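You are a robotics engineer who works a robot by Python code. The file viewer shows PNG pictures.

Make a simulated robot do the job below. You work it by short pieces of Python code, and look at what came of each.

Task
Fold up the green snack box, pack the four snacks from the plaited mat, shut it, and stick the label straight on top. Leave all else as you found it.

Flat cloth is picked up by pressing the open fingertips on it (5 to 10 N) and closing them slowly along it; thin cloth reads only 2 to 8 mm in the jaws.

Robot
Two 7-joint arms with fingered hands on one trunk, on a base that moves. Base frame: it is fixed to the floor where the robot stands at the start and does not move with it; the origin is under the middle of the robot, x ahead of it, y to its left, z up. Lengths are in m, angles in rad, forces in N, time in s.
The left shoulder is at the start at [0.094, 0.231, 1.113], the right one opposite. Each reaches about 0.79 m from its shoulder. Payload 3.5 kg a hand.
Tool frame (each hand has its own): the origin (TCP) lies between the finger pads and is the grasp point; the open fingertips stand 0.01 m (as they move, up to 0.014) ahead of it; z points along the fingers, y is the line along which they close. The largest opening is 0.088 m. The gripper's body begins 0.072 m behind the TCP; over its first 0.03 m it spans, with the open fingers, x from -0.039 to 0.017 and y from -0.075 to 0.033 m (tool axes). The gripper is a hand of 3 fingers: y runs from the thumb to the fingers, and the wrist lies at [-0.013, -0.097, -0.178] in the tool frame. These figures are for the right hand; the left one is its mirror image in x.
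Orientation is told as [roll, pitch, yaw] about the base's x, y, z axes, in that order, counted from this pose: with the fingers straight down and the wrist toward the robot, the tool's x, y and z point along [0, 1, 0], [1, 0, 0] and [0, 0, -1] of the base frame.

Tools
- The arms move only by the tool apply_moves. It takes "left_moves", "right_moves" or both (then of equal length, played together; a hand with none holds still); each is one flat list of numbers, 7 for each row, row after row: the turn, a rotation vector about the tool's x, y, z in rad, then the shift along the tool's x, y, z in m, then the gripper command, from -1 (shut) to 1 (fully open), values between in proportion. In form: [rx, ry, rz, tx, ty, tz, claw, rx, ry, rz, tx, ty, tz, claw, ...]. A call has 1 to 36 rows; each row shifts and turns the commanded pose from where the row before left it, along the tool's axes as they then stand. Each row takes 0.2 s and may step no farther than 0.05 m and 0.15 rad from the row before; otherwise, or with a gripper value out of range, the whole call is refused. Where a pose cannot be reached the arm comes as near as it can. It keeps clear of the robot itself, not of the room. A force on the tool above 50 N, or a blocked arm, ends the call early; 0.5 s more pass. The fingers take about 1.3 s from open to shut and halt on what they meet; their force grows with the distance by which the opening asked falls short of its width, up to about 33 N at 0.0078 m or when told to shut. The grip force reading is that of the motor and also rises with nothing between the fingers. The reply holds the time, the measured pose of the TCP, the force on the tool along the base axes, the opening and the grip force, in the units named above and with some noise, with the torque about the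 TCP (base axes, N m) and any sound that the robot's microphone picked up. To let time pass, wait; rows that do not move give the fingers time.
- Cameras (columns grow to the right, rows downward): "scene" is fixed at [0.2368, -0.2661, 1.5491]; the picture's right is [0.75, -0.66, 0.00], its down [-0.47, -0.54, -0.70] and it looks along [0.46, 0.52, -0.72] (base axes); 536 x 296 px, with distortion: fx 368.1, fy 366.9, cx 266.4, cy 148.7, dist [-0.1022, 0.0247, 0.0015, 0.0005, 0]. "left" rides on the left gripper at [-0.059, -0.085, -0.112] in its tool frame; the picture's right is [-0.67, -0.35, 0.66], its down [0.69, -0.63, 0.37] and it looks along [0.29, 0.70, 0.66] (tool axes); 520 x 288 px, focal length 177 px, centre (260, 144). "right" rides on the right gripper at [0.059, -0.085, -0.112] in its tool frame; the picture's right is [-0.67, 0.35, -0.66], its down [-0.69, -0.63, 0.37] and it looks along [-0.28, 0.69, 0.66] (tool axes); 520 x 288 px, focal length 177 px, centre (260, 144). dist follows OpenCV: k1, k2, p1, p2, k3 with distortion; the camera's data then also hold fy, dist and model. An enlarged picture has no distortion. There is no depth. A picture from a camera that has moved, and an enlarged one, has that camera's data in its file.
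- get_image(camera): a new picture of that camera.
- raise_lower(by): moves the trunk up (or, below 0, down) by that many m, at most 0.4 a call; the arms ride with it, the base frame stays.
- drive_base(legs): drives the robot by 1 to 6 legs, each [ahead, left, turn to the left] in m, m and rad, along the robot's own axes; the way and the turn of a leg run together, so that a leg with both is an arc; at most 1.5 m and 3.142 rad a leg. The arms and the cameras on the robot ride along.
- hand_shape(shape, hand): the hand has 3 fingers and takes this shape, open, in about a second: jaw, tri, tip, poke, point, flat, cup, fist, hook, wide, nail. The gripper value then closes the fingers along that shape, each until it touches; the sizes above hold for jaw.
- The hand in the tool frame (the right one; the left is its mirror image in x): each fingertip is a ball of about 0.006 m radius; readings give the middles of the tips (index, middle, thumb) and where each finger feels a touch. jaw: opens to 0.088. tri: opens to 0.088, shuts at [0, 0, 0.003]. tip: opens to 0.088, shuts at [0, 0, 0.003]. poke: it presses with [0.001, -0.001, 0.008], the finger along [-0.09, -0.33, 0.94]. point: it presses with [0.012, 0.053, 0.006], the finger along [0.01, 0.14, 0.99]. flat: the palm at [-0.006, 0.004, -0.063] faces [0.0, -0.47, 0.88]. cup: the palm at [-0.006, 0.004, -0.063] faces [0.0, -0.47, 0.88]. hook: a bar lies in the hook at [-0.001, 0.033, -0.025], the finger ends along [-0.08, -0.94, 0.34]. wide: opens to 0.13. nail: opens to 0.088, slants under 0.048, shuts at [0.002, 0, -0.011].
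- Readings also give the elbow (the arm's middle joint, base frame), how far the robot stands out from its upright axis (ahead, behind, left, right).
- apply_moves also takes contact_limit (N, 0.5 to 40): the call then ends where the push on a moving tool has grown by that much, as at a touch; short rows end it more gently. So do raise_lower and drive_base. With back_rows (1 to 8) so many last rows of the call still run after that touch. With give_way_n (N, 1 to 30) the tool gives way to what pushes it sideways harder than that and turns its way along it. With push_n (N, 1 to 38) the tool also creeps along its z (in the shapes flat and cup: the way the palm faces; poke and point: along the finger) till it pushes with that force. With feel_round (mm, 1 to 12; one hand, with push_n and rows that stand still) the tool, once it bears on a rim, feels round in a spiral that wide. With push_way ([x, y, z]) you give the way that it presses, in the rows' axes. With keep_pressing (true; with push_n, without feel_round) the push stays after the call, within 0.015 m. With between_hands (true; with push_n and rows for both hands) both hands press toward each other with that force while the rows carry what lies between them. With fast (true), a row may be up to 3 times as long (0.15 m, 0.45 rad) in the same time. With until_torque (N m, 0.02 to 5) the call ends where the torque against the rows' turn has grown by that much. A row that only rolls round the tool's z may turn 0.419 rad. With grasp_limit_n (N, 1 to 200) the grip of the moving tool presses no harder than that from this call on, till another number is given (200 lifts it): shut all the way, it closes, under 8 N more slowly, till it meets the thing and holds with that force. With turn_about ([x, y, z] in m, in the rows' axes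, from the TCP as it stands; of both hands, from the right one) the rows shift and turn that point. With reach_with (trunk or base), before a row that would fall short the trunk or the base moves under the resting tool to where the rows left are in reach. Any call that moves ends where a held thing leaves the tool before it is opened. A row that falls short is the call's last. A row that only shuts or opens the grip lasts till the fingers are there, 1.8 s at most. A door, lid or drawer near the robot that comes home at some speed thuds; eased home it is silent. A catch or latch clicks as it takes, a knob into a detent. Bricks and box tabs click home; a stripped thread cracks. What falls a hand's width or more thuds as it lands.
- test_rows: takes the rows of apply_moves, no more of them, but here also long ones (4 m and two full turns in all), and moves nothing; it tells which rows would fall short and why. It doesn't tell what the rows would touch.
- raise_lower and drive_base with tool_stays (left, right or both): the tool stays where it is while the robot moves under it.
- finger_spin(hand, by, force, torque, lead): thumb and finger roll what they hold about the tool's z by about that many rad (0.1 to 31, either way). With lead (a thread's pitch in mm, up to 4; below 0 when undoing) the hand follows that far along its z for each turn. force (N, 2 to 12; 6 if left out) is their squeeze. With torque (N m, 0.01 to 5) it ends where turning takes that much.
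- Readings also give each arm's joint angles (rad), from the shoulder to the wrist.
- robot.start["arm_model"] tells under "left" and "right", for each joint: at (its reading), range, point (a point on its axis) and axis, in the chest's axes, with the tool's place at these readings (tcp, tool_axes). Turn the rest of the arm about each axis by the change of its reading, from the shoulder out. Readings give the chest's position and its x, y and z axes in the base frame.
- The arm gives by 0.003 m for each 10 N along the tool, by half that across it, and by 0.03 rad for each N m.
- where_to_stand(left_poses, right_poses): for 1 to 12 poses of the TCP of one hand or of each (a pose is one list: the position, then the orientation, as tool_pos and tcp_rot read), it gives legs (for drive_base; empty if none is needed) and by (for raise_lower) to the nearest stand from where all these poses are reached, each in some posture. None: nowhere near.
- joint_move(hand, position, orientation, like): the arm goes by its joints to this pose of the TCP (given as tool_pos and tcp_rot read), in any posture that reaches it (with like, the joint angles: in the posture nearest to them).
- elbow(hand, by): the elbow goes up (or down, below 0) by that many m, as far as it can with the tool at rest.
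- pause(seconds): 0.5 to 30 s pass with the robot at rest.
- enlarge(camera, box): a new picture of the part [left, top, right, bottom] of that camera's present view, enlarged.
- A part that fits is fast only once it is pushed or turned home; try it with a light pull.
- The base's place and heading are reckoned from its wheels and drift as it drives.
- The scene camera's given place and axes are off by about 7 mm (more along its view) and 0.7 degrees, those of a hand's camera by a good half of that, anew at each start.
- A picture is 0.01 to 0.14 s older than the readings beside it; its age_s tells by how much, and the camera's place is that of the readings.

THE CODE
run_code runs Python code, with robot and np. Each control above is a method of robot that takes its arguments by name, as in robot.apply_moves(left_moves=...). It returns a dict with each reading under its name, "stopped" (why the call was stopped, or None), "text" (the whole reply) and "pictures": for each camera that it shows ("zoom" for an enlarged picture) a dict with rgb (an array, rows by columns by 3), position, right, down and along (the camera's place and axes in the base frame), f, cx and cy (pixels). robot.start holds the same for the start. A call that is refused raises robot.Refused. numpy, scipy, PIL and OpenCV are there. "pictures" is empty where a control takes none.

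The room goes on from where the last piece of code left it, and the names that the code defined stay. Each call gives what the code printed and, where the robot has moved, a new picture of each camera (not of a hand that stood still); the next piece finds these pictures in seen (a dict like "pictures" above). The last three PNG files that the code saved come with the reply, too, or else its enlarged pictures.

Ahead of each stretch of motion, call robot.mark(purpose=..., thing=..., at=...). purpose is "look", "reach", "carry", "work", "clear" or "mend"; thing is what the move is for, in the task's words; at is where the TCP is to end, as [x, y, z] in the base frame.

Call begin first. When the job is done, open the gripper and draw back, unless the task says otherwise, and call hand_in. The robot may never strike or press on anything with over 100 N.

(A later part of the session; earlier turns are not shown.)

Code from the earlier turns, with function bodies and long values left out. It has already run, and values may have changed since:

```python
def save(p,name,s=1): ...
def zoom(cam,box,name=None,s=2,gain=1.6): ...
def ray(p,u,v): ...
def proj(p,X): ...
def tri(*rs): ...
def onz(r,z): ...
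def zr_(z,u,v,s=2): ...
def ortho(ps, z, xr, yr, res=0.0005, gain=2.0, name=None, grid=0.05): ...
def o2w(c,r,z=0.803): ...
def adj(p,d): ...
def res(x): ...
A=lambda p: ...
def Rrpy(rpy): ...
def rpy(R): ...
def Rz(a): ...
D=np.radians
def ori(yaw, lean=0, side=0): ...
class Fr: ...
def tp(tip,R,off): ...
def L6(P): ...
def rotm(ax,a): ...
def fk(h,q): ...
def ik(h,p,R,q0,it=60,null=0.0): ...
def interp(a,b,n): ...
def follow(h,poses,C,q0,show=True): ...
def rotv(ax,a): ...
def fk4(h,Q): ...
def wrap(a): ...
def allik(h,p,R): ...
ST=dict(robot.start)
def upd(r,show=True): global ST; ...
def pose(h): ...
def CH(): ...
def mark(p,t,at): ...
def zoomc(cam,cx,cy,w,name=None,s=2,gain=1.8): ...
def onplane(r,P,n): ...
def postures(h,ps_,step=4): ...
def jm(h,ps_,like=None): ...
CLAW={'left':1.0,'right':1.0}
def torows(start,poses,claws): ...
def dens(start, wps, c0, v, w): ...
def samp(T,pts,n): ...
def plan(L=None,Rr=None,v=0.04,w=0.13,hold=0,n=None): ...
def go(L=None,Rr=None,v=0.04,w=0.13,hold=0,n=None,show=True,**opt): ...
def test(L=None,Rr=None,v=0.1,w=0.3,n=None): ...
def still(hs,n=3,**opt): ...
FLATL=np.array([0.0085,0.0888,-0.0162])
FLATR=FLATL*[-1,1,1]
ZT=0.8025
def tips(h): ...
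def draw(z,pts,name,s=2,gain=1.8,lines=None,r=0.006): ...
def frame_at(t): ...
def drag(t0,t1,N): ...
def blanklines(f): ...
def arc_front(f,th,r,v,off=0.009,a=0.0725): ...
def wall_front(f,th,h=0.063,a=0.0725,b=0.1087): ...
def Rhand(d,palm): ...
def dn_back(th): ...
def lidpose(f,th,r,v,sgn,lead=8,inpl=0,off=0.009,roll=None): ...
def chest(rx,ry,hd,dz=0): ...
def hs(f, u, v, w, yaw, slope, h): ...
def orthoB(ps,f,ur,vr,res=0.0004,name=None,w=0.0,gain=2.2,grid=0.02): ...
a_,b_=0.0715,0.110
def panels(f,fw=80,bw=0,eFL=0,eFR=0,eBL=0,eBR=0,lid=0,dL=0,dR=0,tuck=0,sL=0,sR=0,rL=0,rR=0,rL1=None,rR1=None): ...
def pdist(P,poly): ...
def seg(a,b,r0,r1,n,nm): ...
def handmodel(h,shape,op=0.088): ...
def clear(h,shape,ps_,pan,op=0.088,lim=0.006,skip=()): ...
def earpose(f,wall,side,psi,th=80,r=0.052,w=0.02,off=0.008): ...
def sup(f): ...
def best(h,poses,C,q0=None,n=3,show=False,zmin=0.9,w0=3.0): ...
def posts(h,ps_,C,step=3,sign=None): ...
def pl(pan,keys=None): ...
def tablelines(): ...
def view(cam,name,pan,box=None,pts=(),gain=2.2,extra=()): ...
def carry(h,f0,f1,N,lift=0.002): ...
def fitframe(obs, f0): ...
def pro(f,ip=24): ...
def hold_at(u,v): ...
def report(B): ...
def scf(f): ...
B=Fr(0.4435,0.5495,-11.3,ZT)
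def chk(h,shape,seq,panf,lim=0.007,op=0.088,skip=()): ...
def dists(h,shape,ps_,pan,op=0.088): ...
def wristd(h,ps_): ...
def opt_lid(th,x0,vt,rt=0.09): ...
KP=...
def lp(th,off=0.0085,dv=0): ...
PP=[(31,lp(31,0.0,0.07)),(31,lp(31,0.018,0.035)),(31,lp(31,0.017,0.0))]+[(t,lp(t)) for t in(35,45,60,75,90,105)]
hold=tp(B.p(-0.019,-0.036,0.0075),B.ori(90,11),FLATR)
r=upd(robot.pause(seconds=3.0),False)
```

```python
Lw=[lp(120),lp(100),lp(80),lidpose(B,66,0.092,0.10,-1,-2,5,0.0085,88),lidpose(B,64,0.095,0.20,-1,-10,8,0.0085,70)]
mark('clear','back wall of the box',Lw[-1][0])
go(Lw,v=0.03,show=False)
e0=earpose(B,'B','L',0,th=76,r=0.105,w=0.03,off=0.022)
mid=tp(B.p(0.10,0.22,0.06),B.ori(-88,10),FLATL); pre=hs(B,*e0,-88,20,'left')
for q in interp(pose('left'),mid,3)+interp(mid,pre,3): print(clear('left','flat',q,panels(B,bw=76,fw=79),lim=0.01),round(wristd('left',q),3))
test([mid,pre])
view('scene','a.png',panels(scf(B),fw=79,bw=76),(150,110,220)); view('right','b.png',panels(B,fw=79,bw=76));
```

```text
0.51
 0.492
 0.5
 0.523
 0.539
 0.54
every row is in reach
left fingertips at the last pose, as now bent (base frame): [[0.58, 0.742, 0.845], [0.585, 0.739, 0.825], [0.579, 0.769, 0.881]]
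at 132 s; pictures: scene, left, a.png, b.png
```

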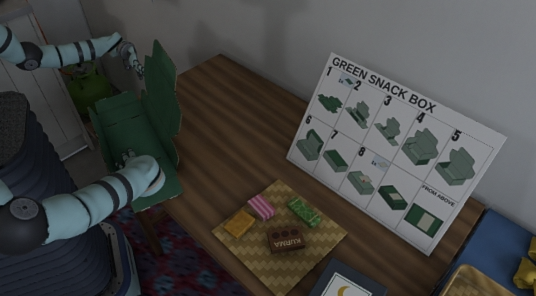

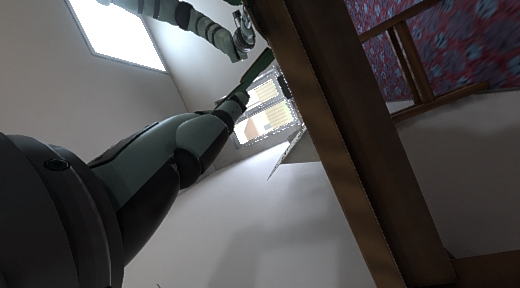

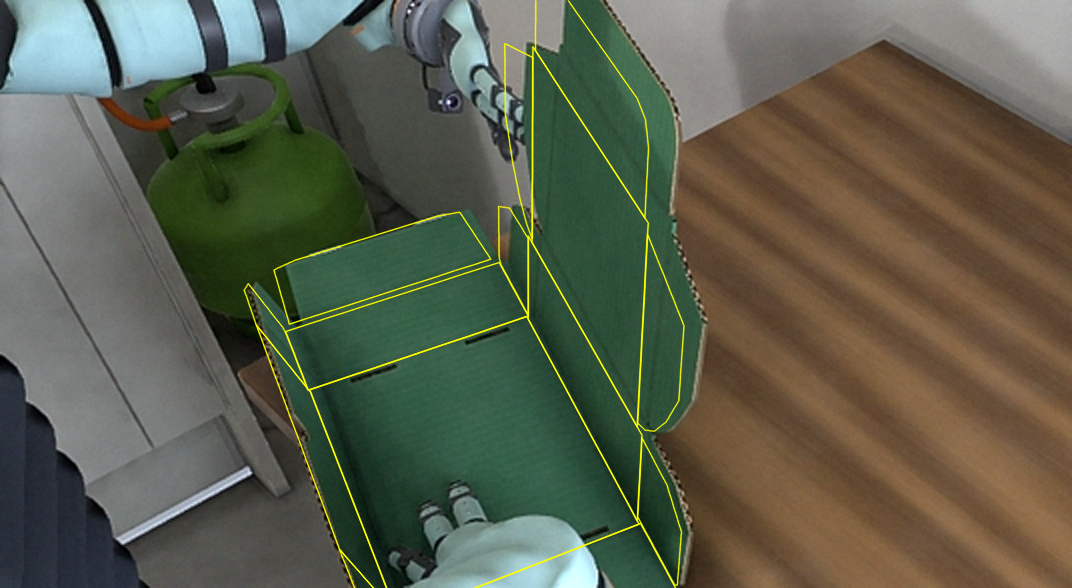

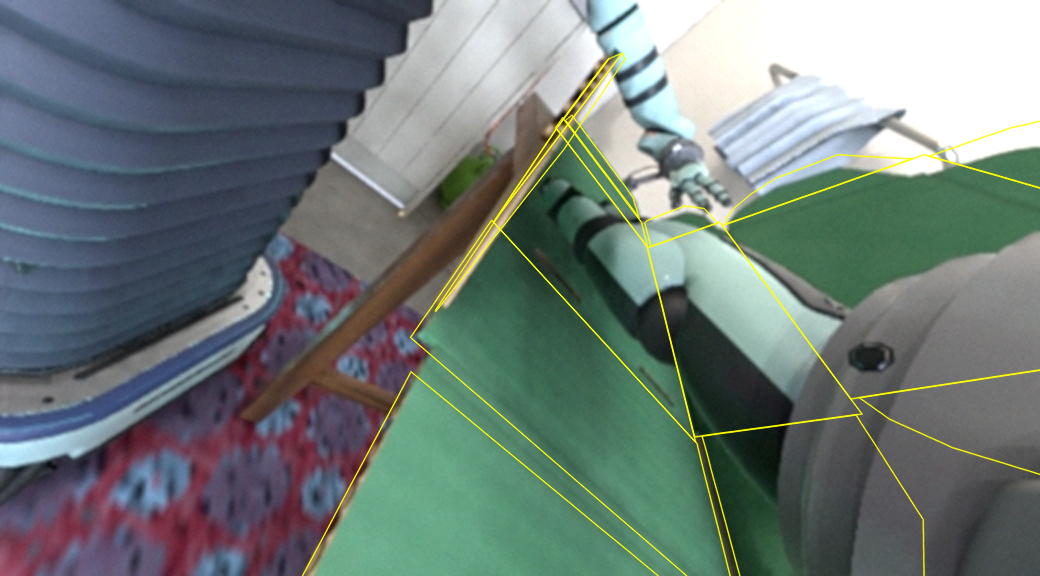

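```python
e0=earpose(B,'B','L',0,th=72,r=0.10,w=0.026,off=0.022); pre=hs(B,*e0,-88,20,'left')
mark('reach','back left ear of the box',pre[0])
go([mid,pre],v=0.04,w=0.145)
zL=view('left','a.png',panels(B,fw=79,bw=72),extra=tablelines()); 
```

```text
t=136.5 stopped=None
 left p=[0.5191 0.792  0.8462] rpy=[-76.   15.  -54.5] F=[-0.3, 0.0, -0.5] M=[-0.03, 0.0, -0.02] op=0.0002 g=0.2 q=[ 0.41  0.74 -0.42  1.12  2.62 -1.7   0.33]
 right p=[0.3946 0.4365 0.7697] rpy=[ -0.7 -13.2  78.7] F=[-1.3, -0.1, 15.6] M=[1.21, -0.37, 0.04] op=0.0806 g=0.1 q=[ 0.75  0.9  -1.22  1.48  2.38 -0.9  -1.35]
  right_still pressing with: 16
  right_touch: [[0.0099, 0.0804, -0.0163], [-0.0088, 0.0885, -0.0142], None]
  left joints allow a turn about the tool's z of: [0.524, -2.094]
at 137 s; pictures: scene, left, a.png
```

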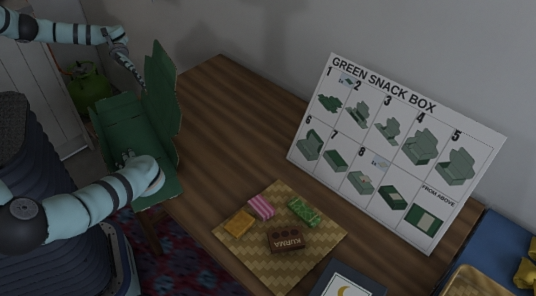

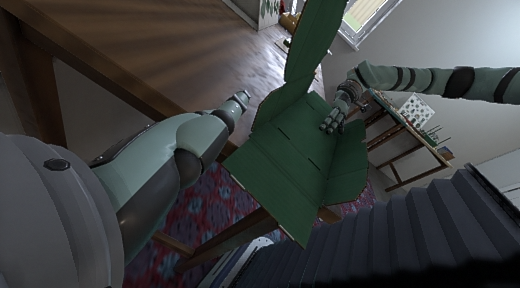

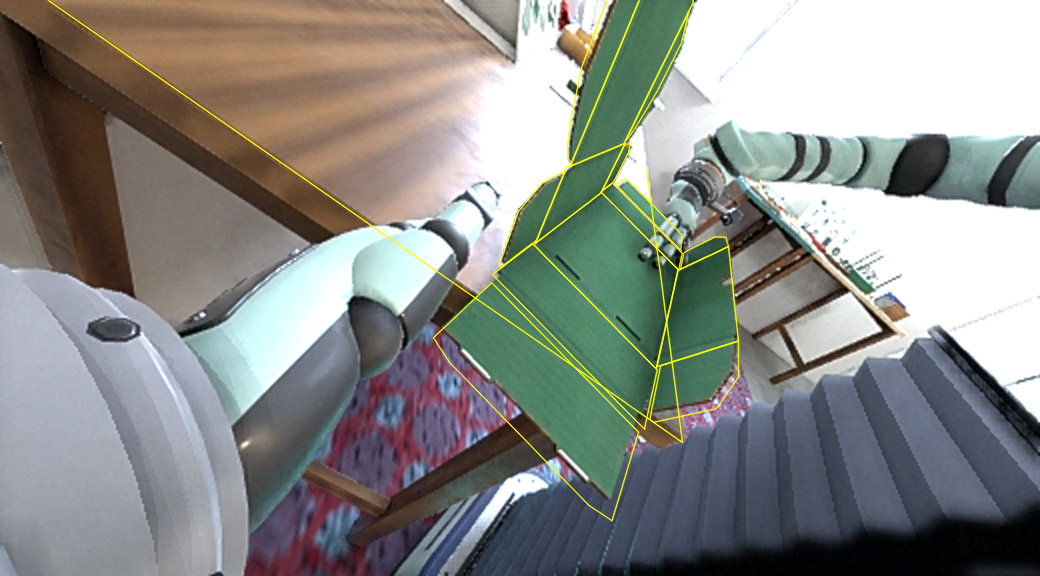

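```python
zL=zoomc('left',295,175,230,'a.png',gain=2.2); zR=zoomc('right',270,140,260,'b.png',gain=2.6)
```

```text
at 137 s; pictures: a.png, b.png
```

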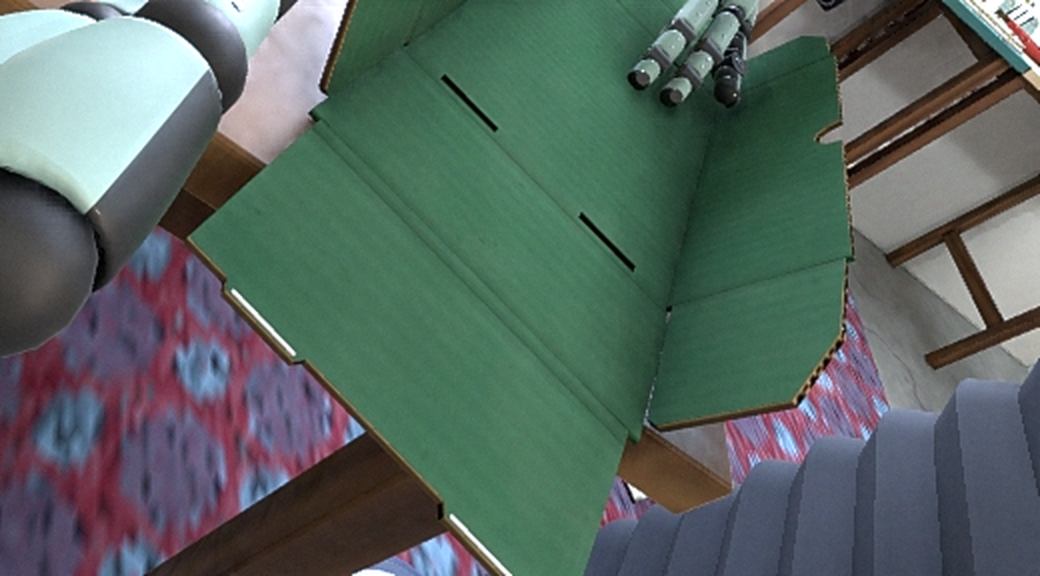

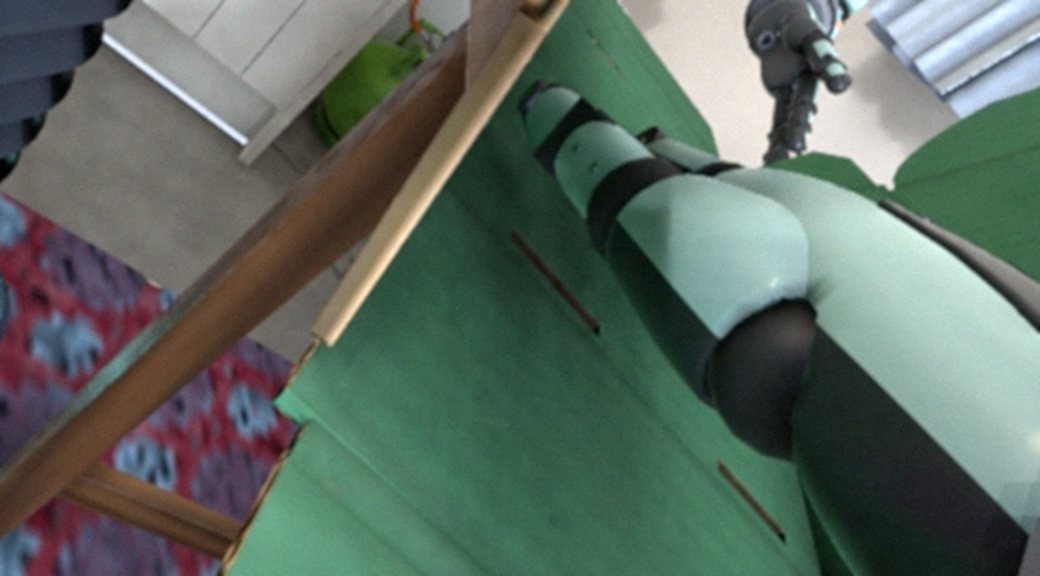

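```python
for nm,uv in(('slotB far',(443,76)),('slotB near',(496,130)),('slotF far',(581,214)),('slotF near',(634,269)),('outer B',(312,112)),('outer F',(640,437)),('inner B',(189,236)),('BL',(406,46)),('FL',(669,309)),('tabB',(262,325))):
    print('L',nm,B.inv(onz(zr_(zL,*uv),ZT)))
for nm,uv in(('slotF a',(512,231)),('slotF b',(599,332)),('slotB a',(720,463)),('slotB b',(784,541)),('outer F',(274,405))):
    print('R',nm,B.inv(onz(zr_(zR,*uv),ZT)))
print(proj(zL,tips('right'))*2)
```

```text
L slotB far [0.0516 0.0987 0.    ]
L slotB near [0.0234 0.0989 0.    ]
L slotF far [-0.0213  0.0977  0.    ]
L slotF near [-0.0496  0.0984  0.    ]
L outer B [0.0711 0.1715 0.    ]
L outer F [-0.0685  0.1685  0.    ]
L inner B [0.0656 0.2387 0.    ]
L BL [0.0691 0.1027 0.    ]
L FL [-0.0685  0.1008  0.    ]
L tabB [0.0389 0.2416 0.    ]
R slotF a [-0.0508 -0.102   0.    ]
R slotF b [-0.0223 -0.1035  0.    ]
R slotB a [ 0.023  -0.1023  0.    ]
R slotB b [ 0.0497 -0.105   0.    ]
R outer F [-0.0716 -0.1764  0.    ]
[[670.7895  94.3215]
 [637.5794  77.1311]
 [722.7601  90.6179]]
at 137 s; pictures: none, as the robot has not moved
```

```python
SCL=0.985
_panels=panels
def panels(f,**kw):
    return {k:f.o+(v-f.o)*SCL for k,v in _panels(f,**kw).items()}
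_ear=earpose
def earpose(f,wall,side,psi,th=80,r=0.052,w=0.02,off=0.008): return _ear(f,wall,side,psi,th,r/SCL,w/SCL,off/SCL)*SCL
o=B.p(0.0005,-0.002,0); B=Fr(o[0],o[1],-11.5,ZT)
def eb(psi,r=0.052,off=0.008): return hs(B,*earpose(B,'B','L',psi,th=np.interp(psi,[0,45,90,135],[74,80,76,70]),r=r,w=0.02,off=off),np.interp(psi,[0,30,90,140],[-92,-95,-92,-80]),20,'left')
EB=[(0,eb(0,0.055,0.017))]+[(p,eb(p)) for p in(10,30,50,70,90,110,125,135)]
chk('left','flat',EB,lambda t:panels(B,bw=np.interp(t,[0,45,90,135],[74,80,76,70]),fw=79,eBL=t))
test([p for _,p in EB]); print([round(wristd('left',p),3) for _,p in EB])
```

```text
0.0 
0.0 idx-earBL:-2
5.0 idx-earBL:-6 midtip-earBL:5 mid-earBL:5
10.0 idx-earBL:-8 midtip-earBL:-0 mid-earBL:1
20.0 idx-earBL:-8 midtip-earBL:-0 mid-earBL:2
30.0 idx-earBL:-7 midtip-earBL:-0 mid-earBL:3
40.0 idx-earBL:-5 midtip-earBL:0 mid-earBL:4
50.0 idx-earBL:-4 midtip-earBL:0 mid-earBL:5
60.0 idx-earBL:-3 midtip-earBL:-0 mid-earBL:5
70.0 idx-earBL:-1 midtip-earBL:-0 mid-earBL:6
80.0 midtip-earBL:-0 idx-earBL:1 mid-earBL:6
90.0 midtip-earBL:0 idx-earBL:2 mid-earBL:6
100.0 midtip-earBL:-0 idx-earBL:4 mid-earBL:6
110.0 midtip-earBL:0 idx-earBL:6 mid-earBL:6
117.5 midtip-earBL:-0 mid-earBL:6 idx-earBL:7
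125.0 midtip-earBL:-0 mid-earBL:5
130.0 midtip-earBL:-0 mid-earBL:5
135.0 midtip-earBL:-0 mid-earBL:5
every row is in reach
left fingertips at the last pose, as now bent (base frame): [[0.492, 0.616, 0.854], [0.497, 0.614, 0.834], [0.488, 0.643, 0.89]]
[np.float64(0.54), np.float64(0.526), np.float64(0.515), np.float64(0.497), np.float64(0.482), np.float64(0.472), np.float64(0.457), np.float64(0.45), np.float64(0.447)]
at 137 s; pictures: scene
```

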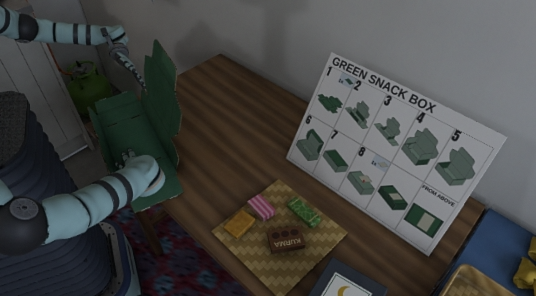

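```python
def hs(f,u,v,w,yaw,slope,h,tilt=0):
    d=Rz(D(yaw))@np.array([np.cos(D(slope)),0,-np.sin(D(slope))]); m=Rz(D(yaw+(-90 if h=='left' else 90)))@np.array([1.,0,0])
    m=m*np.cos(D(tilt))+np.sin(D(tilt))*np.array([0,0,1.])
    return tp(f.p(u,v,w),Rhand(f.R@d,f.R@m),FLATL if h=='left' else FLATR)
def thb(p): return np.interp(p,[0,45,90,135],[73,79,75,69])
def eb(psi,r=0.051,off=0.008): return hs(B,*earpose(B,'B','L',psi,th=thb(psi),r=r,w=0.02,off=off),np.interp(psi,[0,30,90,140],[-90,-95,-92,-80]),20,'left',np.interp(psi,[0,90,135],[22,12,5]))
EB=[(0,eb(0,0.054,0.02))]+[(p,eb(p)) for p in(10,30,50,70,90,110,125)]
for t,p in EB: print(t,clear('left','flat',p,panels(B,bw=thb(t),fw=79,eBL=t),lim=0.005))
mark('work','back left ear of the box',eb(138)[0])
go([p for _,p in EB],v=0.014,hold=3)
print(np.array(ST['left_mean force'])@B.R,B.inv(tips('left')))
view('left','a.png',panels(B,fw=79,bw=70,eBL=125),(270,130,330))
go([eb(135),eb(145),eb(155)],v=0.004,w=0.04,contact_limit=1.8)
print(B.inv(tips('left')))
r=upd(robot.pause(seconds=3.0),False); print(np.array(r['left_contact_force'])@B.R,r['left_moment'],B.inv(tips('left'))[1])
view('scene','b.png',panels(scf(B),fw=79,bw=68,eBL=135),(135,120,110));view('left','c.png',panels(B,fw=79,bw=68,eBL=135),(270,130,330));
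```

```text
0 
10 idx-earBL:-4 midtip-earBL:-0 mid-earBL:0
30 idx-earBL:-3 midtip-earBL:0 mid-earBL:3
50 idx-earBL:-1 midtip-earBL:-0 mid-earBL:5
70 idx-earBL:-0 midtip-earBL:-0
90 midtip-earBL:-0 idx-earBL:2
110 midtip-earBL:-0 idx-earBL:5
125 midtip-earBL:-0
t=140.4 stopped=None
 left p=[0.4255 0.6753 0.8689] rpy=[-80.3  18.4 -49.1] F=[-0.1, 0.4, 0.0] M=[-0.01, -0.05, 0.0] op=0.0002 g=0.0 q=[ 0.2   0.61 -0.44  1.66  2.18 -1.24  0.62]
 right p=[0.3947 0.4363 0.7699] rpy=[ -0.7 -13.3  78.6] F=[-0.4, 1.4, 17.2] M=[1.29, -0.4, 0.04] op=0.0806 g=0.0 q=[ 0.75  0.9  -1.22  1.48  2.38 -0.9  -1.36]
  left_mean force: [-0.19, 0.27, 0.2]
  left_touch: [None, [0.0057, 0.0957, -0.0162], None]
  right_mean force: [-0.52, 0.3, 15.95]
  right_still pressing with: 16
  right_touch: [[0.0095, 0.0804, -0.0158], [-0.0089, 0.0884, -0.0127], None]
  left joints allow a turn about the tool's z of: [1.222, -2.094]
[-0.24    0.2267  0.2   ] [[0.0323 0.0873 0.0536]
 [0.0327 0.0856 0.0322]
 [0.0238 0.1126 0.0891]]
t=142.7 stopped=None
 left p=[0.4356 0.646  0.8623] rpy=[-79.2  17.8 -46.1] F=[-1.2, -0.5, 0.4] M=[-0.03, 0.0, -0.04] op=0.0002 g=0.1 q=[ 0.23  0.55 -0.46  1.63  2.08 -1.16  0.63]
 right p=[0.3947 0.4366 0.7698] rpy=[ -0.7 -13.1  78.7] F=[0.3, 1.3, 16.1] M=[1.24, -0.4, 0.08] op=0.0806 g=0.1 q=[ 0.76  0.9  -1.22  1.48  2.38 -0.9  -1.35]
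  left_touch: [None, [0.0133, 0.0979, -0.0209], None]
  right_still pressing with: 16
  right_touch: [[0.0096, 0.0796, -0.0154], [-0.0094, 0.088, -0.0142], None]
  left joints allow a turn about the tool's z of: [1.222, -2.094]
[[0.0497 0.0642 0.0482]
 [0.0568 0.0671 0.0275]
 [0.0395 0.0888 0.0837]]
[-0.6461 -0.3355  0.    ] [0.03, -0.04, -0.03] [0.0481 0.0611 0.0276]
at 146 s; pictures: scene, right, left, a.png, b.png, c.png
```

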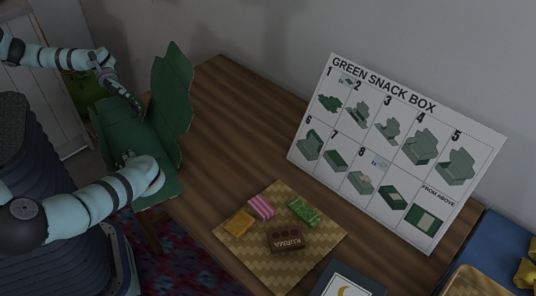

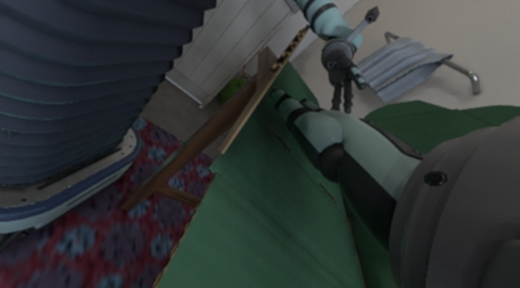

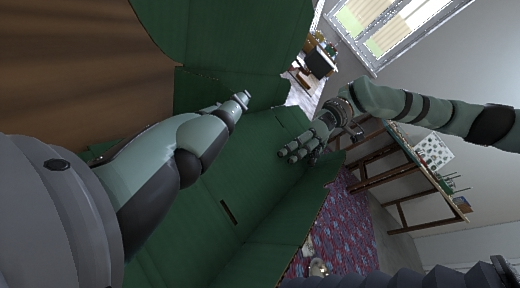

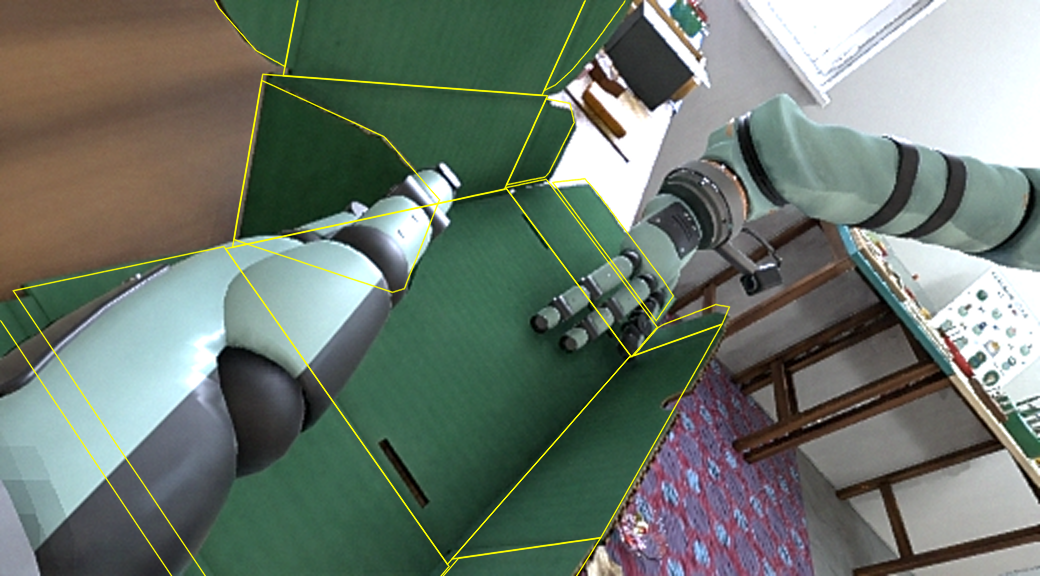

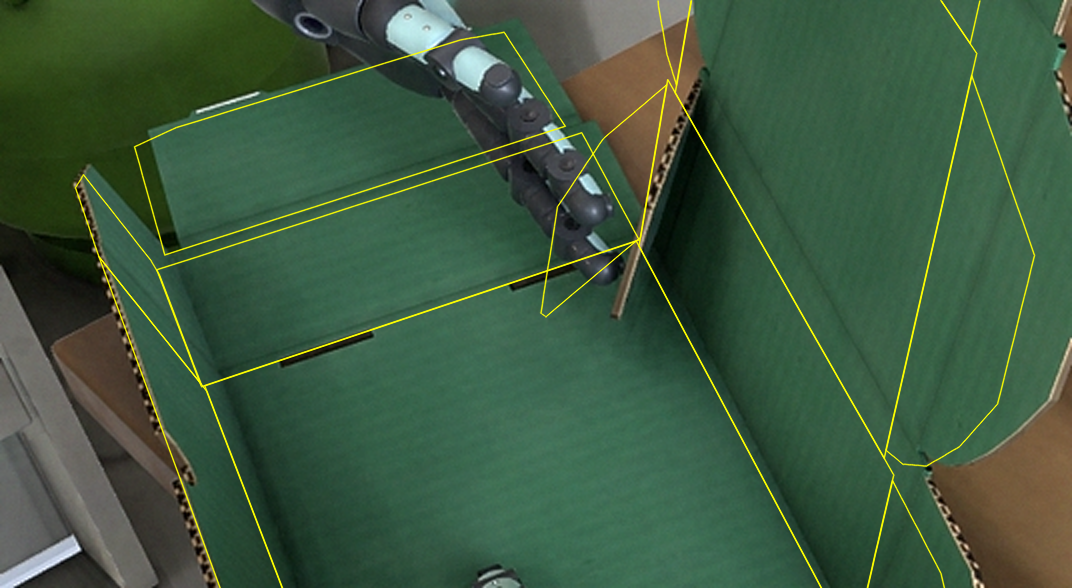

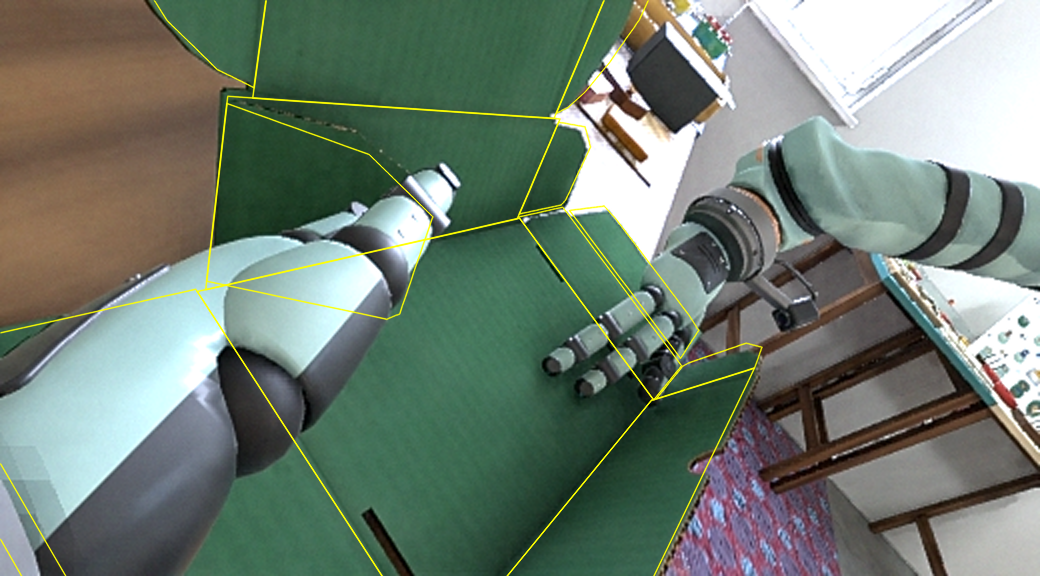

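```python
out=hs(B,-0.005,0.165,0.03,-85,20,'left',5)
mark('clear','back left ear of the box',out[0])
go([eb(130),eb(105),eb(85,0.055),out],v=0.02,hold=2)
def earlines(f,wall,side,th,angs):
    k={'bw' if wall=='B' else 'fw':th}
    return [pl(panels(f,**k,**{'e'+wall+side:a}),['ear'+wall+side])[0] for a in angs]
view('left','a.png',{},(260,130,330),extra=earlines(B,'B','L',72,(60,75,90,105)))
view('scene','b.png',{},(135,120,110),extra=earlines(scf(B),'B','L',72,(60,75,90,105)));
```

```text
t=147.8 stopped=None
 left p=[0.4081 0.7638 0.864 ] rpy=[-79.4  17.4 -50.8] F=[-0.2, -1.5, 0.2] M=[0.03, 0.0, 0.0] op=0.0002 g=0.0 q=[ 0.03  0.75 -0.32  1.71  2.37 -1.39  0.5 ]
 right p=[0.3949 0.4364 0.7697] rpy=[ -0.6 -13.3  78.7] F=[-0.5, 0.6, 15.8] M=[1.3, -0.38, 0.06] op=0.0001 g=0.0 q=[ 0.75  0.9  -1.22  1.48  2.38 -0.9  -1.36]
  left_mean force: [0.01, -0.09, -0.02]
  right_mean force: [-0.4, 0.6, 16.11]
  right_still pressing with: 16
  right_touch: [[0.01, 0.08, -0.0165], [-0.0088, 0.0887, -0.0147], None]
  left joints allow a turn about the tool's z of: [0.873, -2.094]
at 148 s; pictures: scene, left, a.png, b.png
```

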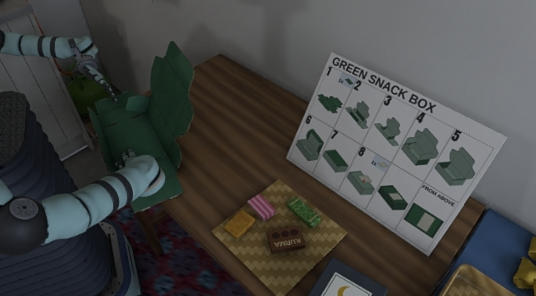

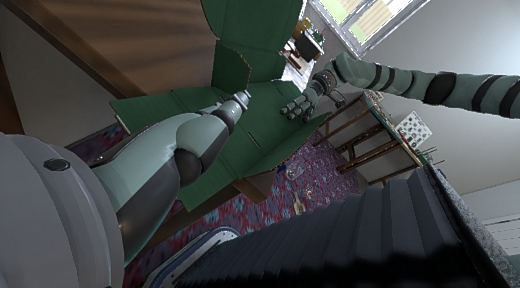

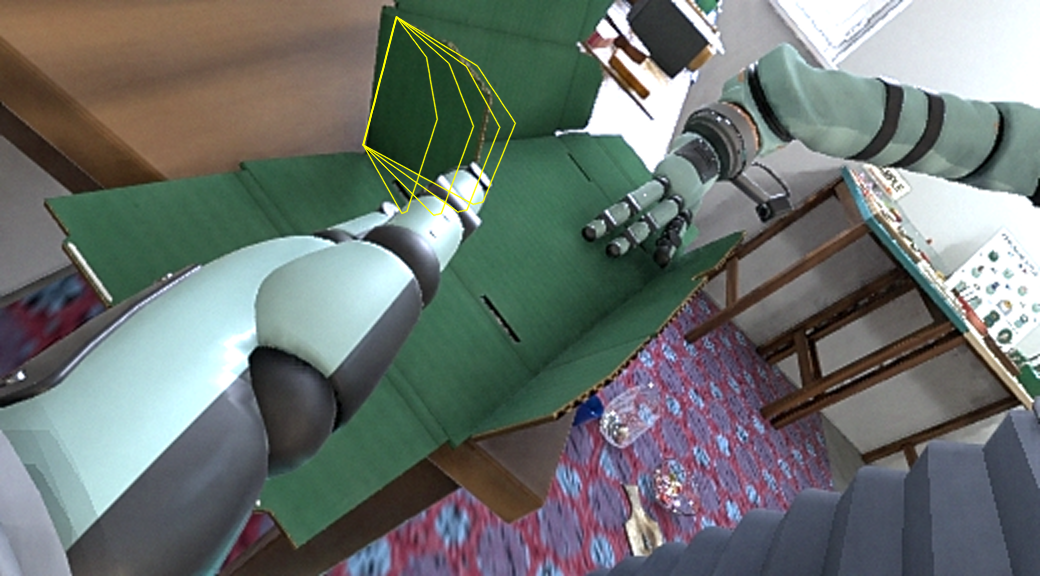

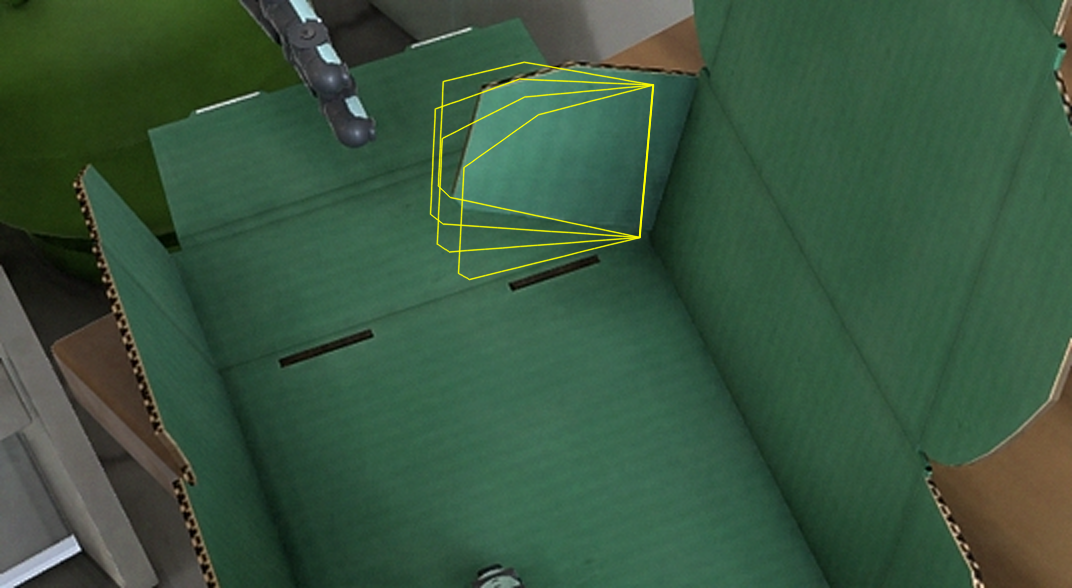

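```python
def thf(p): return np.interp(p,[0,45,90,135],[79,84,80,75])
def ef(psi,r=0.051,off=0.008): return hs(B,*earpose(B,'F','L',psi,th=thf(psi),r=r,w=0.02,off=off),np.interp(psi,[0,30,90,140],[-80,-80,-86,-98]),20,'left',np.interp(psi,[0,90,135],[-10,-5,0]))
EF=[(0,hs(B,-0.05,0.197,0.028,-82,20,'left')),(0,hs(B,-0.092,0.195,0.022,-80,20,'left',-8)),(0,ef(0,0.054,0.019))]+[(p,ef(p)) for p in(10,30,50,70,90,110,125,137,148)]
chk('left','flat',EF,lambda t:panels(B,bw=65,fw=thf(t),eBL=80,eFL=t),lim=0.005)
test([p for _,p in EF]);
```

```text
0.0 
0.0 
0.0 
0.0 
0.0 
0.0 
5.0 
10.0 midtip-earFL:-0 mid-earFL:1
20.0 midtip-earFL:-0 mid-earFL:2
30.0 midtip-earFL:-0 mid-earFL:3
40.0 midtip-earFL:0 mid-earFL:4
50.0 midtip-earFL:-0 idx-earFL:5 mid-earFL:5
60.0 midtip-earFL:-0 idx-earFL:4
70.0 midtip-earFL:-0 idx-earFL:3
80.0 midtip-earFL:-0 idx-earFL:2
90.0 midtip-earFL:0 idx-earFL:2
100.0 midtip-earFL:-0 idx-earFL:1
110.0 midtip-earFL:0 idx-earFL:1
117.5 midtip-earFL:-0 idx-earFL:1
125.0 midtip-earFL:0 idx-earFL:2
131.0 midtip-earFL:-0 idx-earFL:2
137.0 midtip-earFL:-0 idx-earFL:2
142.5 midtip-earFL:-0 idx-earFL:2 mid-earFL:5
148.0 midtip-earFL:-0 idx-earFL:2 mid-earFL:4
every row is in reach
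left fingertips at the last pose, as now bent (base frame): [[0.413, 0.622, 0.85], [0.415, 0.619, 0.829], [0.414, 0.65, 0.885]]
at 148 s; pictures: scene
```

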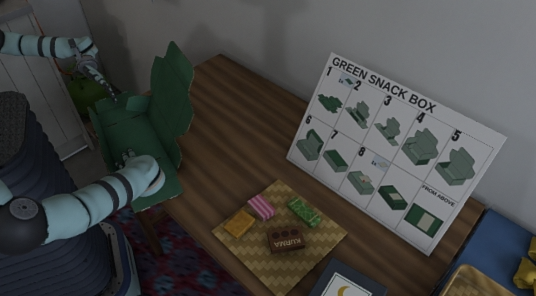

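```python
mark('reach','front left ear of the box',EF[2][1][0])
go([p for _,p in EF[:3]],v=0.03,show=False)
mark('work','front left ear of the box',ef(152)[0])
go([p for _,p in EF[3:-1]]+[ef(145),ef(152)],v=0.013,show=False)
r=upd(robot.pause(seconds=2.5),False); print(np.array(r['left_contact_force'])@B.R,B.inv(tips('left'))[1])
view('left','c.png',panels(B,fw=73,bw=65,eBL=80,eFL=148),(270,150,330))
out=hs(B,-0.02,0.185,0.04,-88,20,'left',0)
mark('clear','front left ear of the box',out[0])
go([ef(130),ef(105),ef(85,0.055),out],v=0.022,hold=2)
view('left','a.png',{},(280,150,330),extra=earlines(B,'F','L',76,(60,75,90,105))+earlines(B,'B','L',65,(75,90)))
view('scene','b.png',panels(scf(B),fw=76,bw=65,eBL=80,eFL=80),(135,120,110));
```

```text
[0.1744 0.6478 0.3   ] [-0.044   0.0633  0.0261]
t=156.6 stopped=None
 left p=[0.3983 0.7953 0.8685] rpy=[-76.2  14.6 -54.9] F=[0.0, 0.3, 1.4] M=[0.02, 0.02, 0.0] op=0.0002 g=0.0 q=[ 0.    0.82 -0.3   1.72  2.44 -1.48  0.42]
 right p=[0.3948 0.4365 0.7697] rpy=[ -0.7 -13.3  78.8] F=[-1.3, 0.7, 16.4] M=[1.23, -0.43, 0.03] op=0.0804 g=0.2 q=[ 0.75  0.9  -1.22  1.48  2.38 -0.9  -1.36]
  left_mean force: [-0.22, 0.36, 0.01]
  right_mean force: [-0.05, 0.51, 15.83]
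  right_still pressing with: 16
  right_touch: [None, [-0.0095, 0.0881, -0.0143], None]
  left joints allow a turn about the tool's z of: [0.698, -2.269]
at 157 s; pictures: scene, right, left, c.png, a.png, b.png
```

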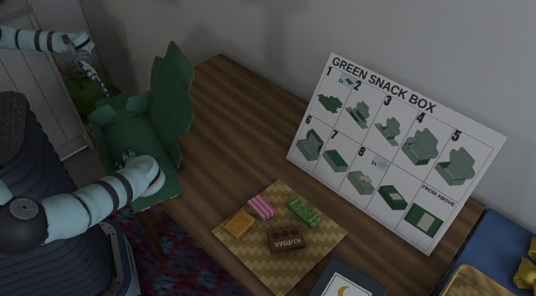

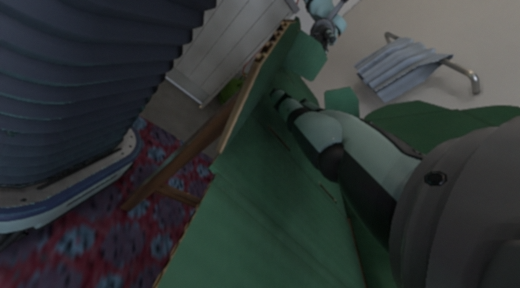

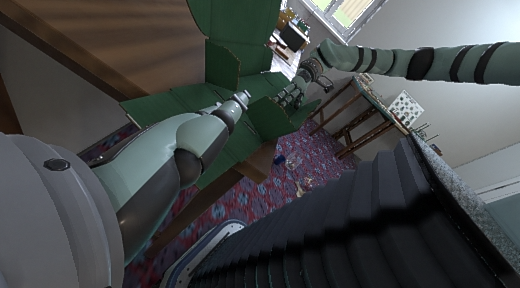

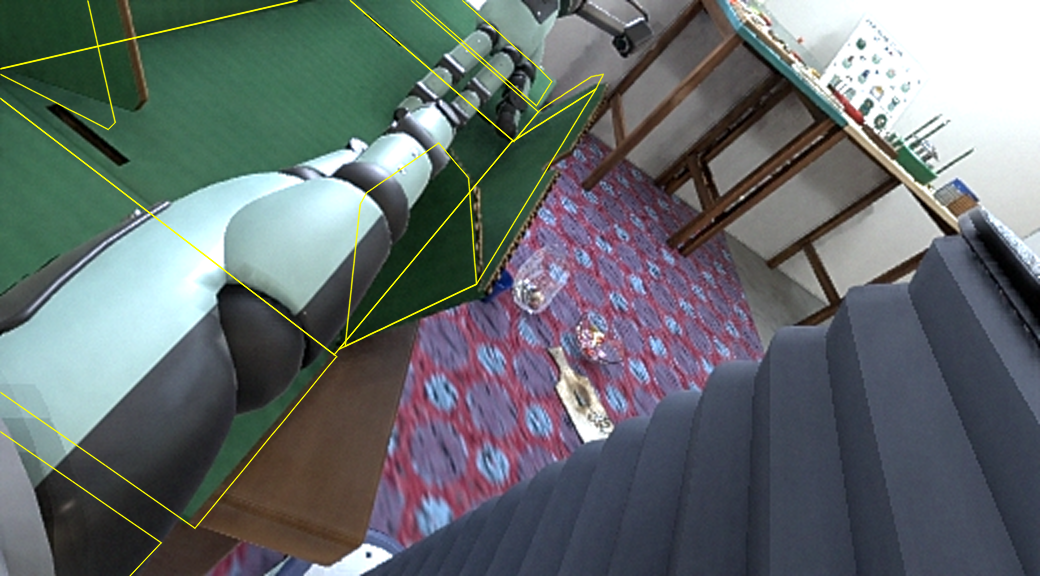

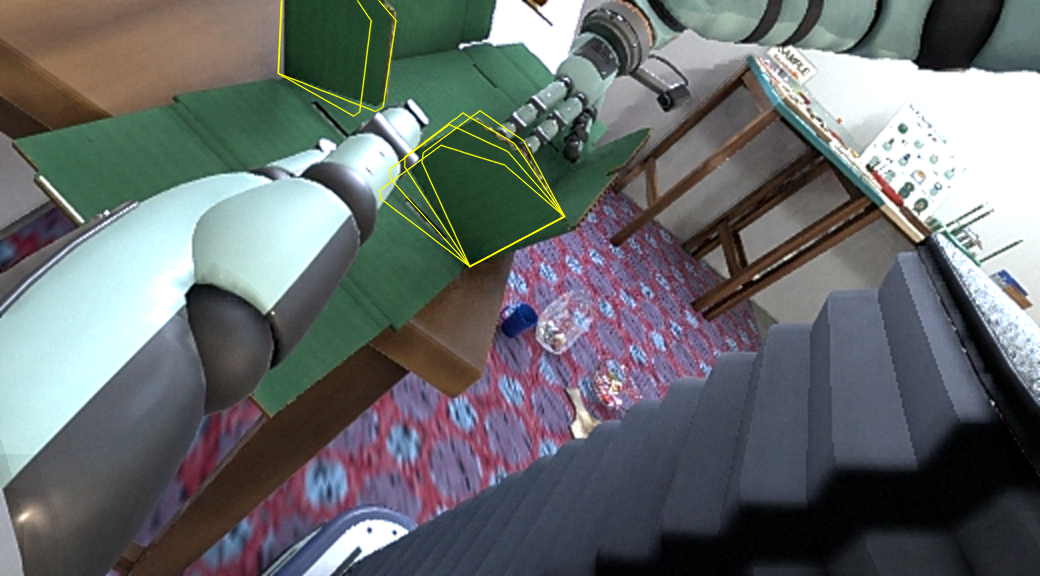

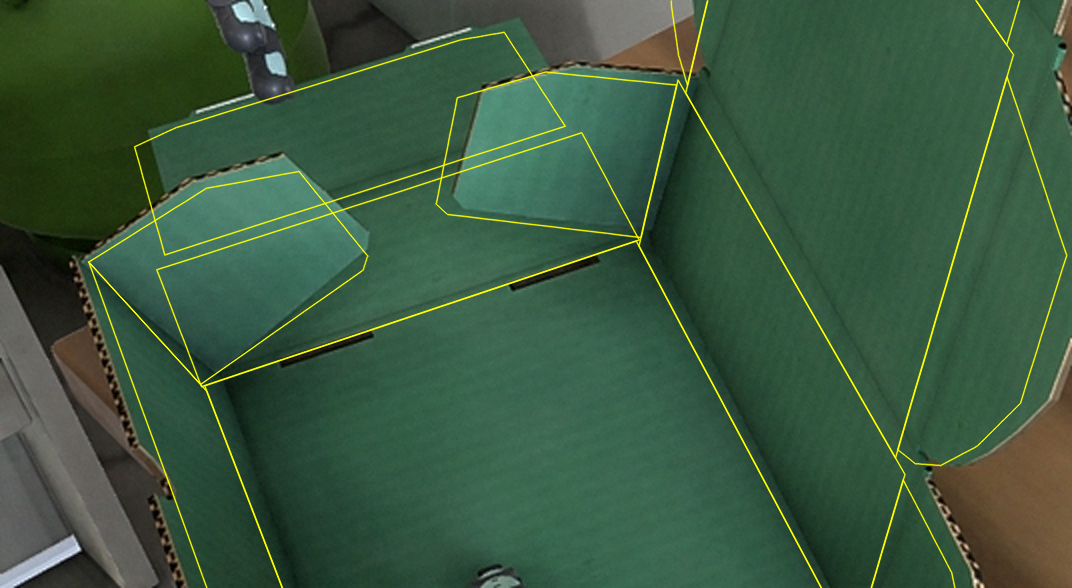

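```python
bS=b_*SCL; HW=0.0665*SCL
def cl(op): return float(np.clip(op/0.044-1,-1,1))
def jawpose(f,s,u,v,w,lean,op,yaw=90):
    # s=+1 left wall/left hand, -1 right; (v,w) is the middle of the finger tips
    return tp(f.p(u,s*v,w),f.ori(-s*yaw,lean),[0.002*s,op/2+0.006,0.003])+(cl(op),)
def liftpt(sig,r=0.116,off=0.0085): t=D(sig); return bS+r*np.cos(t)+off*np.sin(t), -0.0015+r*np.sin(t)-off*np.cos(t)
def rollpt(phi,s=0.05,off=0.0085): t=D(phi); return 0.1045-s*np.sin(t)+off*np.cos(t), 0.066+s*np.cos(t)+off*np.sin(t)
u0=-0.012
SA=[((0,0),jawpose(B,1,u0,0.275,0.02,40,0.088)),((0,0),jawpose(B,1,u0,0.262,-0.03,50,0.088)),((0,0),jawpose(B,1,u0,0.224,-0.03,50,0.088))]
SA2=[((sg,0),jawpose(B,1,u0,*liftpt(sg,off=o),ln,0.088)) for sg,ln,o in((15,46,0.016),(30,40,0.013),(45,32,0.011),(60,24,0.009),(75,16,0.0085),(90,10,0.0085))]
SB=[((90,ph),jawpose(B,1,u0,*rollpt(ph),ln,op)) for ph,ln,op in((20,8,0.088),(40,5,0.085),(60,2,0.075),(80,0,0.062),(95,0,0.055))]
def thumbop(ph,s=0.048): return 0.1165-rollpt(ph,s)[0]-0.012
SCs=[((90,ph),jawpose(B,1,u0,*rollpt(ph,0.048),0,thumbop(ph))) for ph in(112,130,145,160,172)]
pf=lambda t:panels(B,bw=np.interp(t[1],[60,130],[65,88]),fw=np.interp(t[1],[60,130],[69,88]),eBL=88,eFL=88,sL=t[0],rL=t[1])
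for t,p in SA+SA2+SB+SCs: print(t,np.round(B.inv(p[0]),3),round(p[2],2),clear('left','jaw',p[:2],pf(t),op=(p[2]+1)*0.044,lim=0.005))
test([p for _,p in SA+SA2+SB+SCs]); best('left',[pose('left')]+[p[:2] for _,p in (SA+SA2+SB+SCs)[::2]],CH(),ST['left_joint angles'],show=True,n=2);
```

```text
(0, 0) [-0.014  0.315 -0.01 ] 1.0 
(0, 0) [-0.014  0.296 -0.066] 1.0 
(0, 0) [-0.014  0.258 -0.066] 1.0 mid-innerL:-3 idx-innerL:-3
(15, 0) [-0.014  0.261 -0.021] 1.0 idx-innerL:-7 mid-innerL:-7 idxtip-innerL:-3 midtip-innerL:-3
(30, 0) [-0.014  0.256  0.015] 1.0 mid-innerL:-7 idx-innerL:-7 midtip-innerL:-4 idxtip-innerL:-4
(45, 0) [-0.014  0.242  0.049] 1.0 idx-innerL:-6 mid-innerL:-6 idxtip-innerL:-5 midtip-innerL:-5
(60, 0) [-0.014  0.221  0.077] 1.0 idx-innerL:-6 mid-innerL:-6 midtip-innerL:-5 idxtip-innerL:-5
(75, 0) [-0.014  0.195  0.097] 1.0 mid-innerL:-4 midtip-innerL:-4 idx-innerL:-4 idxtip-innerL:-4
(90, 0) [-0.014  0.167  0.109] 1.0 idx-innerL:-1 idxtip-innerL:-1 mid-innerL:-1 midtip-innerL:-1
(90, 20) [-0.014  0.145  0.112] 1.0 midtip-innerL:-4 idxtip-innerL:-4 mid-innerL:-1 idx-innerL:-1
(90, 40) [-0.014  0.127  0.109] 0.93 midtip-innerL:-3 idxtip-innerL:-3 mid-innerL:4 idx-innerL:4
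(90, 60) [-0.014  0.109  0.1  ] 0.7 idxtip-innerL:-3 midtip-innerL:-3
(90, 80) [-0.014  0.094  0.086] 0.41 midtip-innerL:-2 idxtip-innerL:-2
(90, 95) [-0.014  0.087  0.073] 0.25 idxtip-innerL:-2 midtip-innerL:-2
(90, 112) [-0.014  0.087  0.059] 0.08 idxtip-innerL:-2 midtip-innerL:-2 thumbtip-outerL:1 thumbtip-earFL:2
(90, 130) [-0.014  0.089  0.045] -0.04 midtip-innerL:-1 idxtip-innerL:-1 thumb-outerL:1 thumbtip-outerL:1 thumbtip-earFL:2
(90, 145) [-0.014  0.093  0.035] -0.22 idxtip-innerL:-1 midtip-innerL:-1 thumbtip-outerL:1 thumbtip-earFL:2 thumb-outerL:2 thumb-earFL:3
(90, 160) [-0.014  0.098  0.027] -0.45 midtip-innerL:-2 idxtip-innerL:-2 thumbtip-outerL:1 thumbtip-earFL:2 thumb-outerL:4
(90, 172) [-0.014  0.103  0.023] -0.66 midtip-innerL:-2 idxtip-innerL:-2 thumbtip-outerL:1 thumbtip-earFL:2
every row is in reach
left fingertips at the last pose, as now bent (base frame): [[0.426, 0.572, 0.845], [0.443, 0.56, 0.841], [0.409, 0.609, 0.864]]
cost 2.6
left [-0.    0.77 -0.25  1.71  2.43 -1.54  0.45] [0.25 1.11 0.99] 0.43
left [ 0.13  0.44  0.25  1.22  2.47 -2.15 -1.04] [0.27 1.03 0.94] 0.39
left [ 0.27  0.31  0.25  0.8   2.47 -2.2  -1.3 ] [0.29 0.98 0.93] 0.39
left [ 0.11  0.31  0.25  1.45  2.34 -2.08 -0.91] [0.25 1.   0.92] 0.52
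left [ 0.12  0.33  0.15  1.86  2.08 -2.03 -0.52] [0.25 1.   0.93] 0.65
left [ 0.26  0.33 -0.05  2.03  1.86 -2.1  -0.15] [0.29 0.97 0.93] 0.48
left [ 0.36  0.38 -0.25  2.03  1.72 -1.98 -0.05] [0.32 0.97 0.95] 0.48
left [ 0.45  0.41 -0.45  1.96  1.57 -1.84 -0.01] [0.34 0.96 0.96] 0.55
left [ 0.41  0.35 -0.45  1.9   1.49 -1.8  -0.1 ] [0.33 0.95 0.95] 0.61
left [ 0.37  0.35 -0.45  1.85  1.45 -1.74 -0.2 ] [0.32 0.96 0.94] 0.66
left [ 0.34  0.37 -0.45  1.84  1.45 -1.7  -0.25] [0.31 0.97 0.94] 0.67
at 157 s; pictures: scene
```

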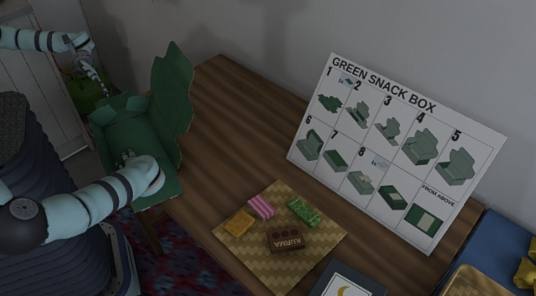

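```python
mark('reach','left side wall of the box',SA[2][1][0])
go([SA[0][1]],v=0.035,w=0.14,show=False)
upd(robot.hand_shape(shape='jaw',hand='left'),False); CLAW['left']=1.0
go([p for _,p in SA[1:]],v=0.025,show=False)
mark('work','left side wall of the box',SA2[-1][1][0])
go([p for _,p in SA2],v=0.018,hold=3)
print(np.array(ST['left_mean force'])@B.R,B.inv(tips('left')))
view('scene','a.png',panels(scf(B),fw=69,bw=65,eBL=88,eFL=88,sL=90),(130,112,110)); view('right','b.png',panels(B,fw=69,bw=65,eBL=88,eFL=88,sL=90),(320,70,200));
```

```text
t=165.2 stopped=None
 left p=[0.4637 0.7135 0.9096] rpy=[   0.3  -10.1 -101.4] F=[0.0, 0.0, -0.4] M=[-0.06, -0.01, -0.02] op=0.0829 g=0.0 q=[ 0.28  0.56 -0.22  2.05  1.82 -1.76 -0.23]
 right p=[0.3948 0.4363 0.7698] rpy=[ -0.7 -13.3  78.7] F=[-0.1, 1.0, 16.3] M=[1.28, -0.39, 0.0] op=0.0806 g=0.0 q=[ 0.76  0.9  -1.22  1.48  2.38 -0.9  -1.35]
  left_mean force: [-0.02, 0.53, -0.19]
  left_touch: [None, [0.0092, 0.0614, -0.0082], None]
  right_mean force: [-0.39, 0.41, 16.24]
  right_still pressing with: 16
  right_touch: [[0.0103, 0.0798, -0.0158], [-0.0085, 0.0873, -0.0136], None]
  left joints allow a turn about the tool's z of: [4.014, -1.92]
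[-0.1253  0.5154 -0.19  ] [[-0.0186  0.1174  0.1141]
 [-0.0028  0.1174  0.1128]
 [-0.0144  0.2172  0.0974]]
at 165 s; pictures: scene, left, a.png, b.png
```

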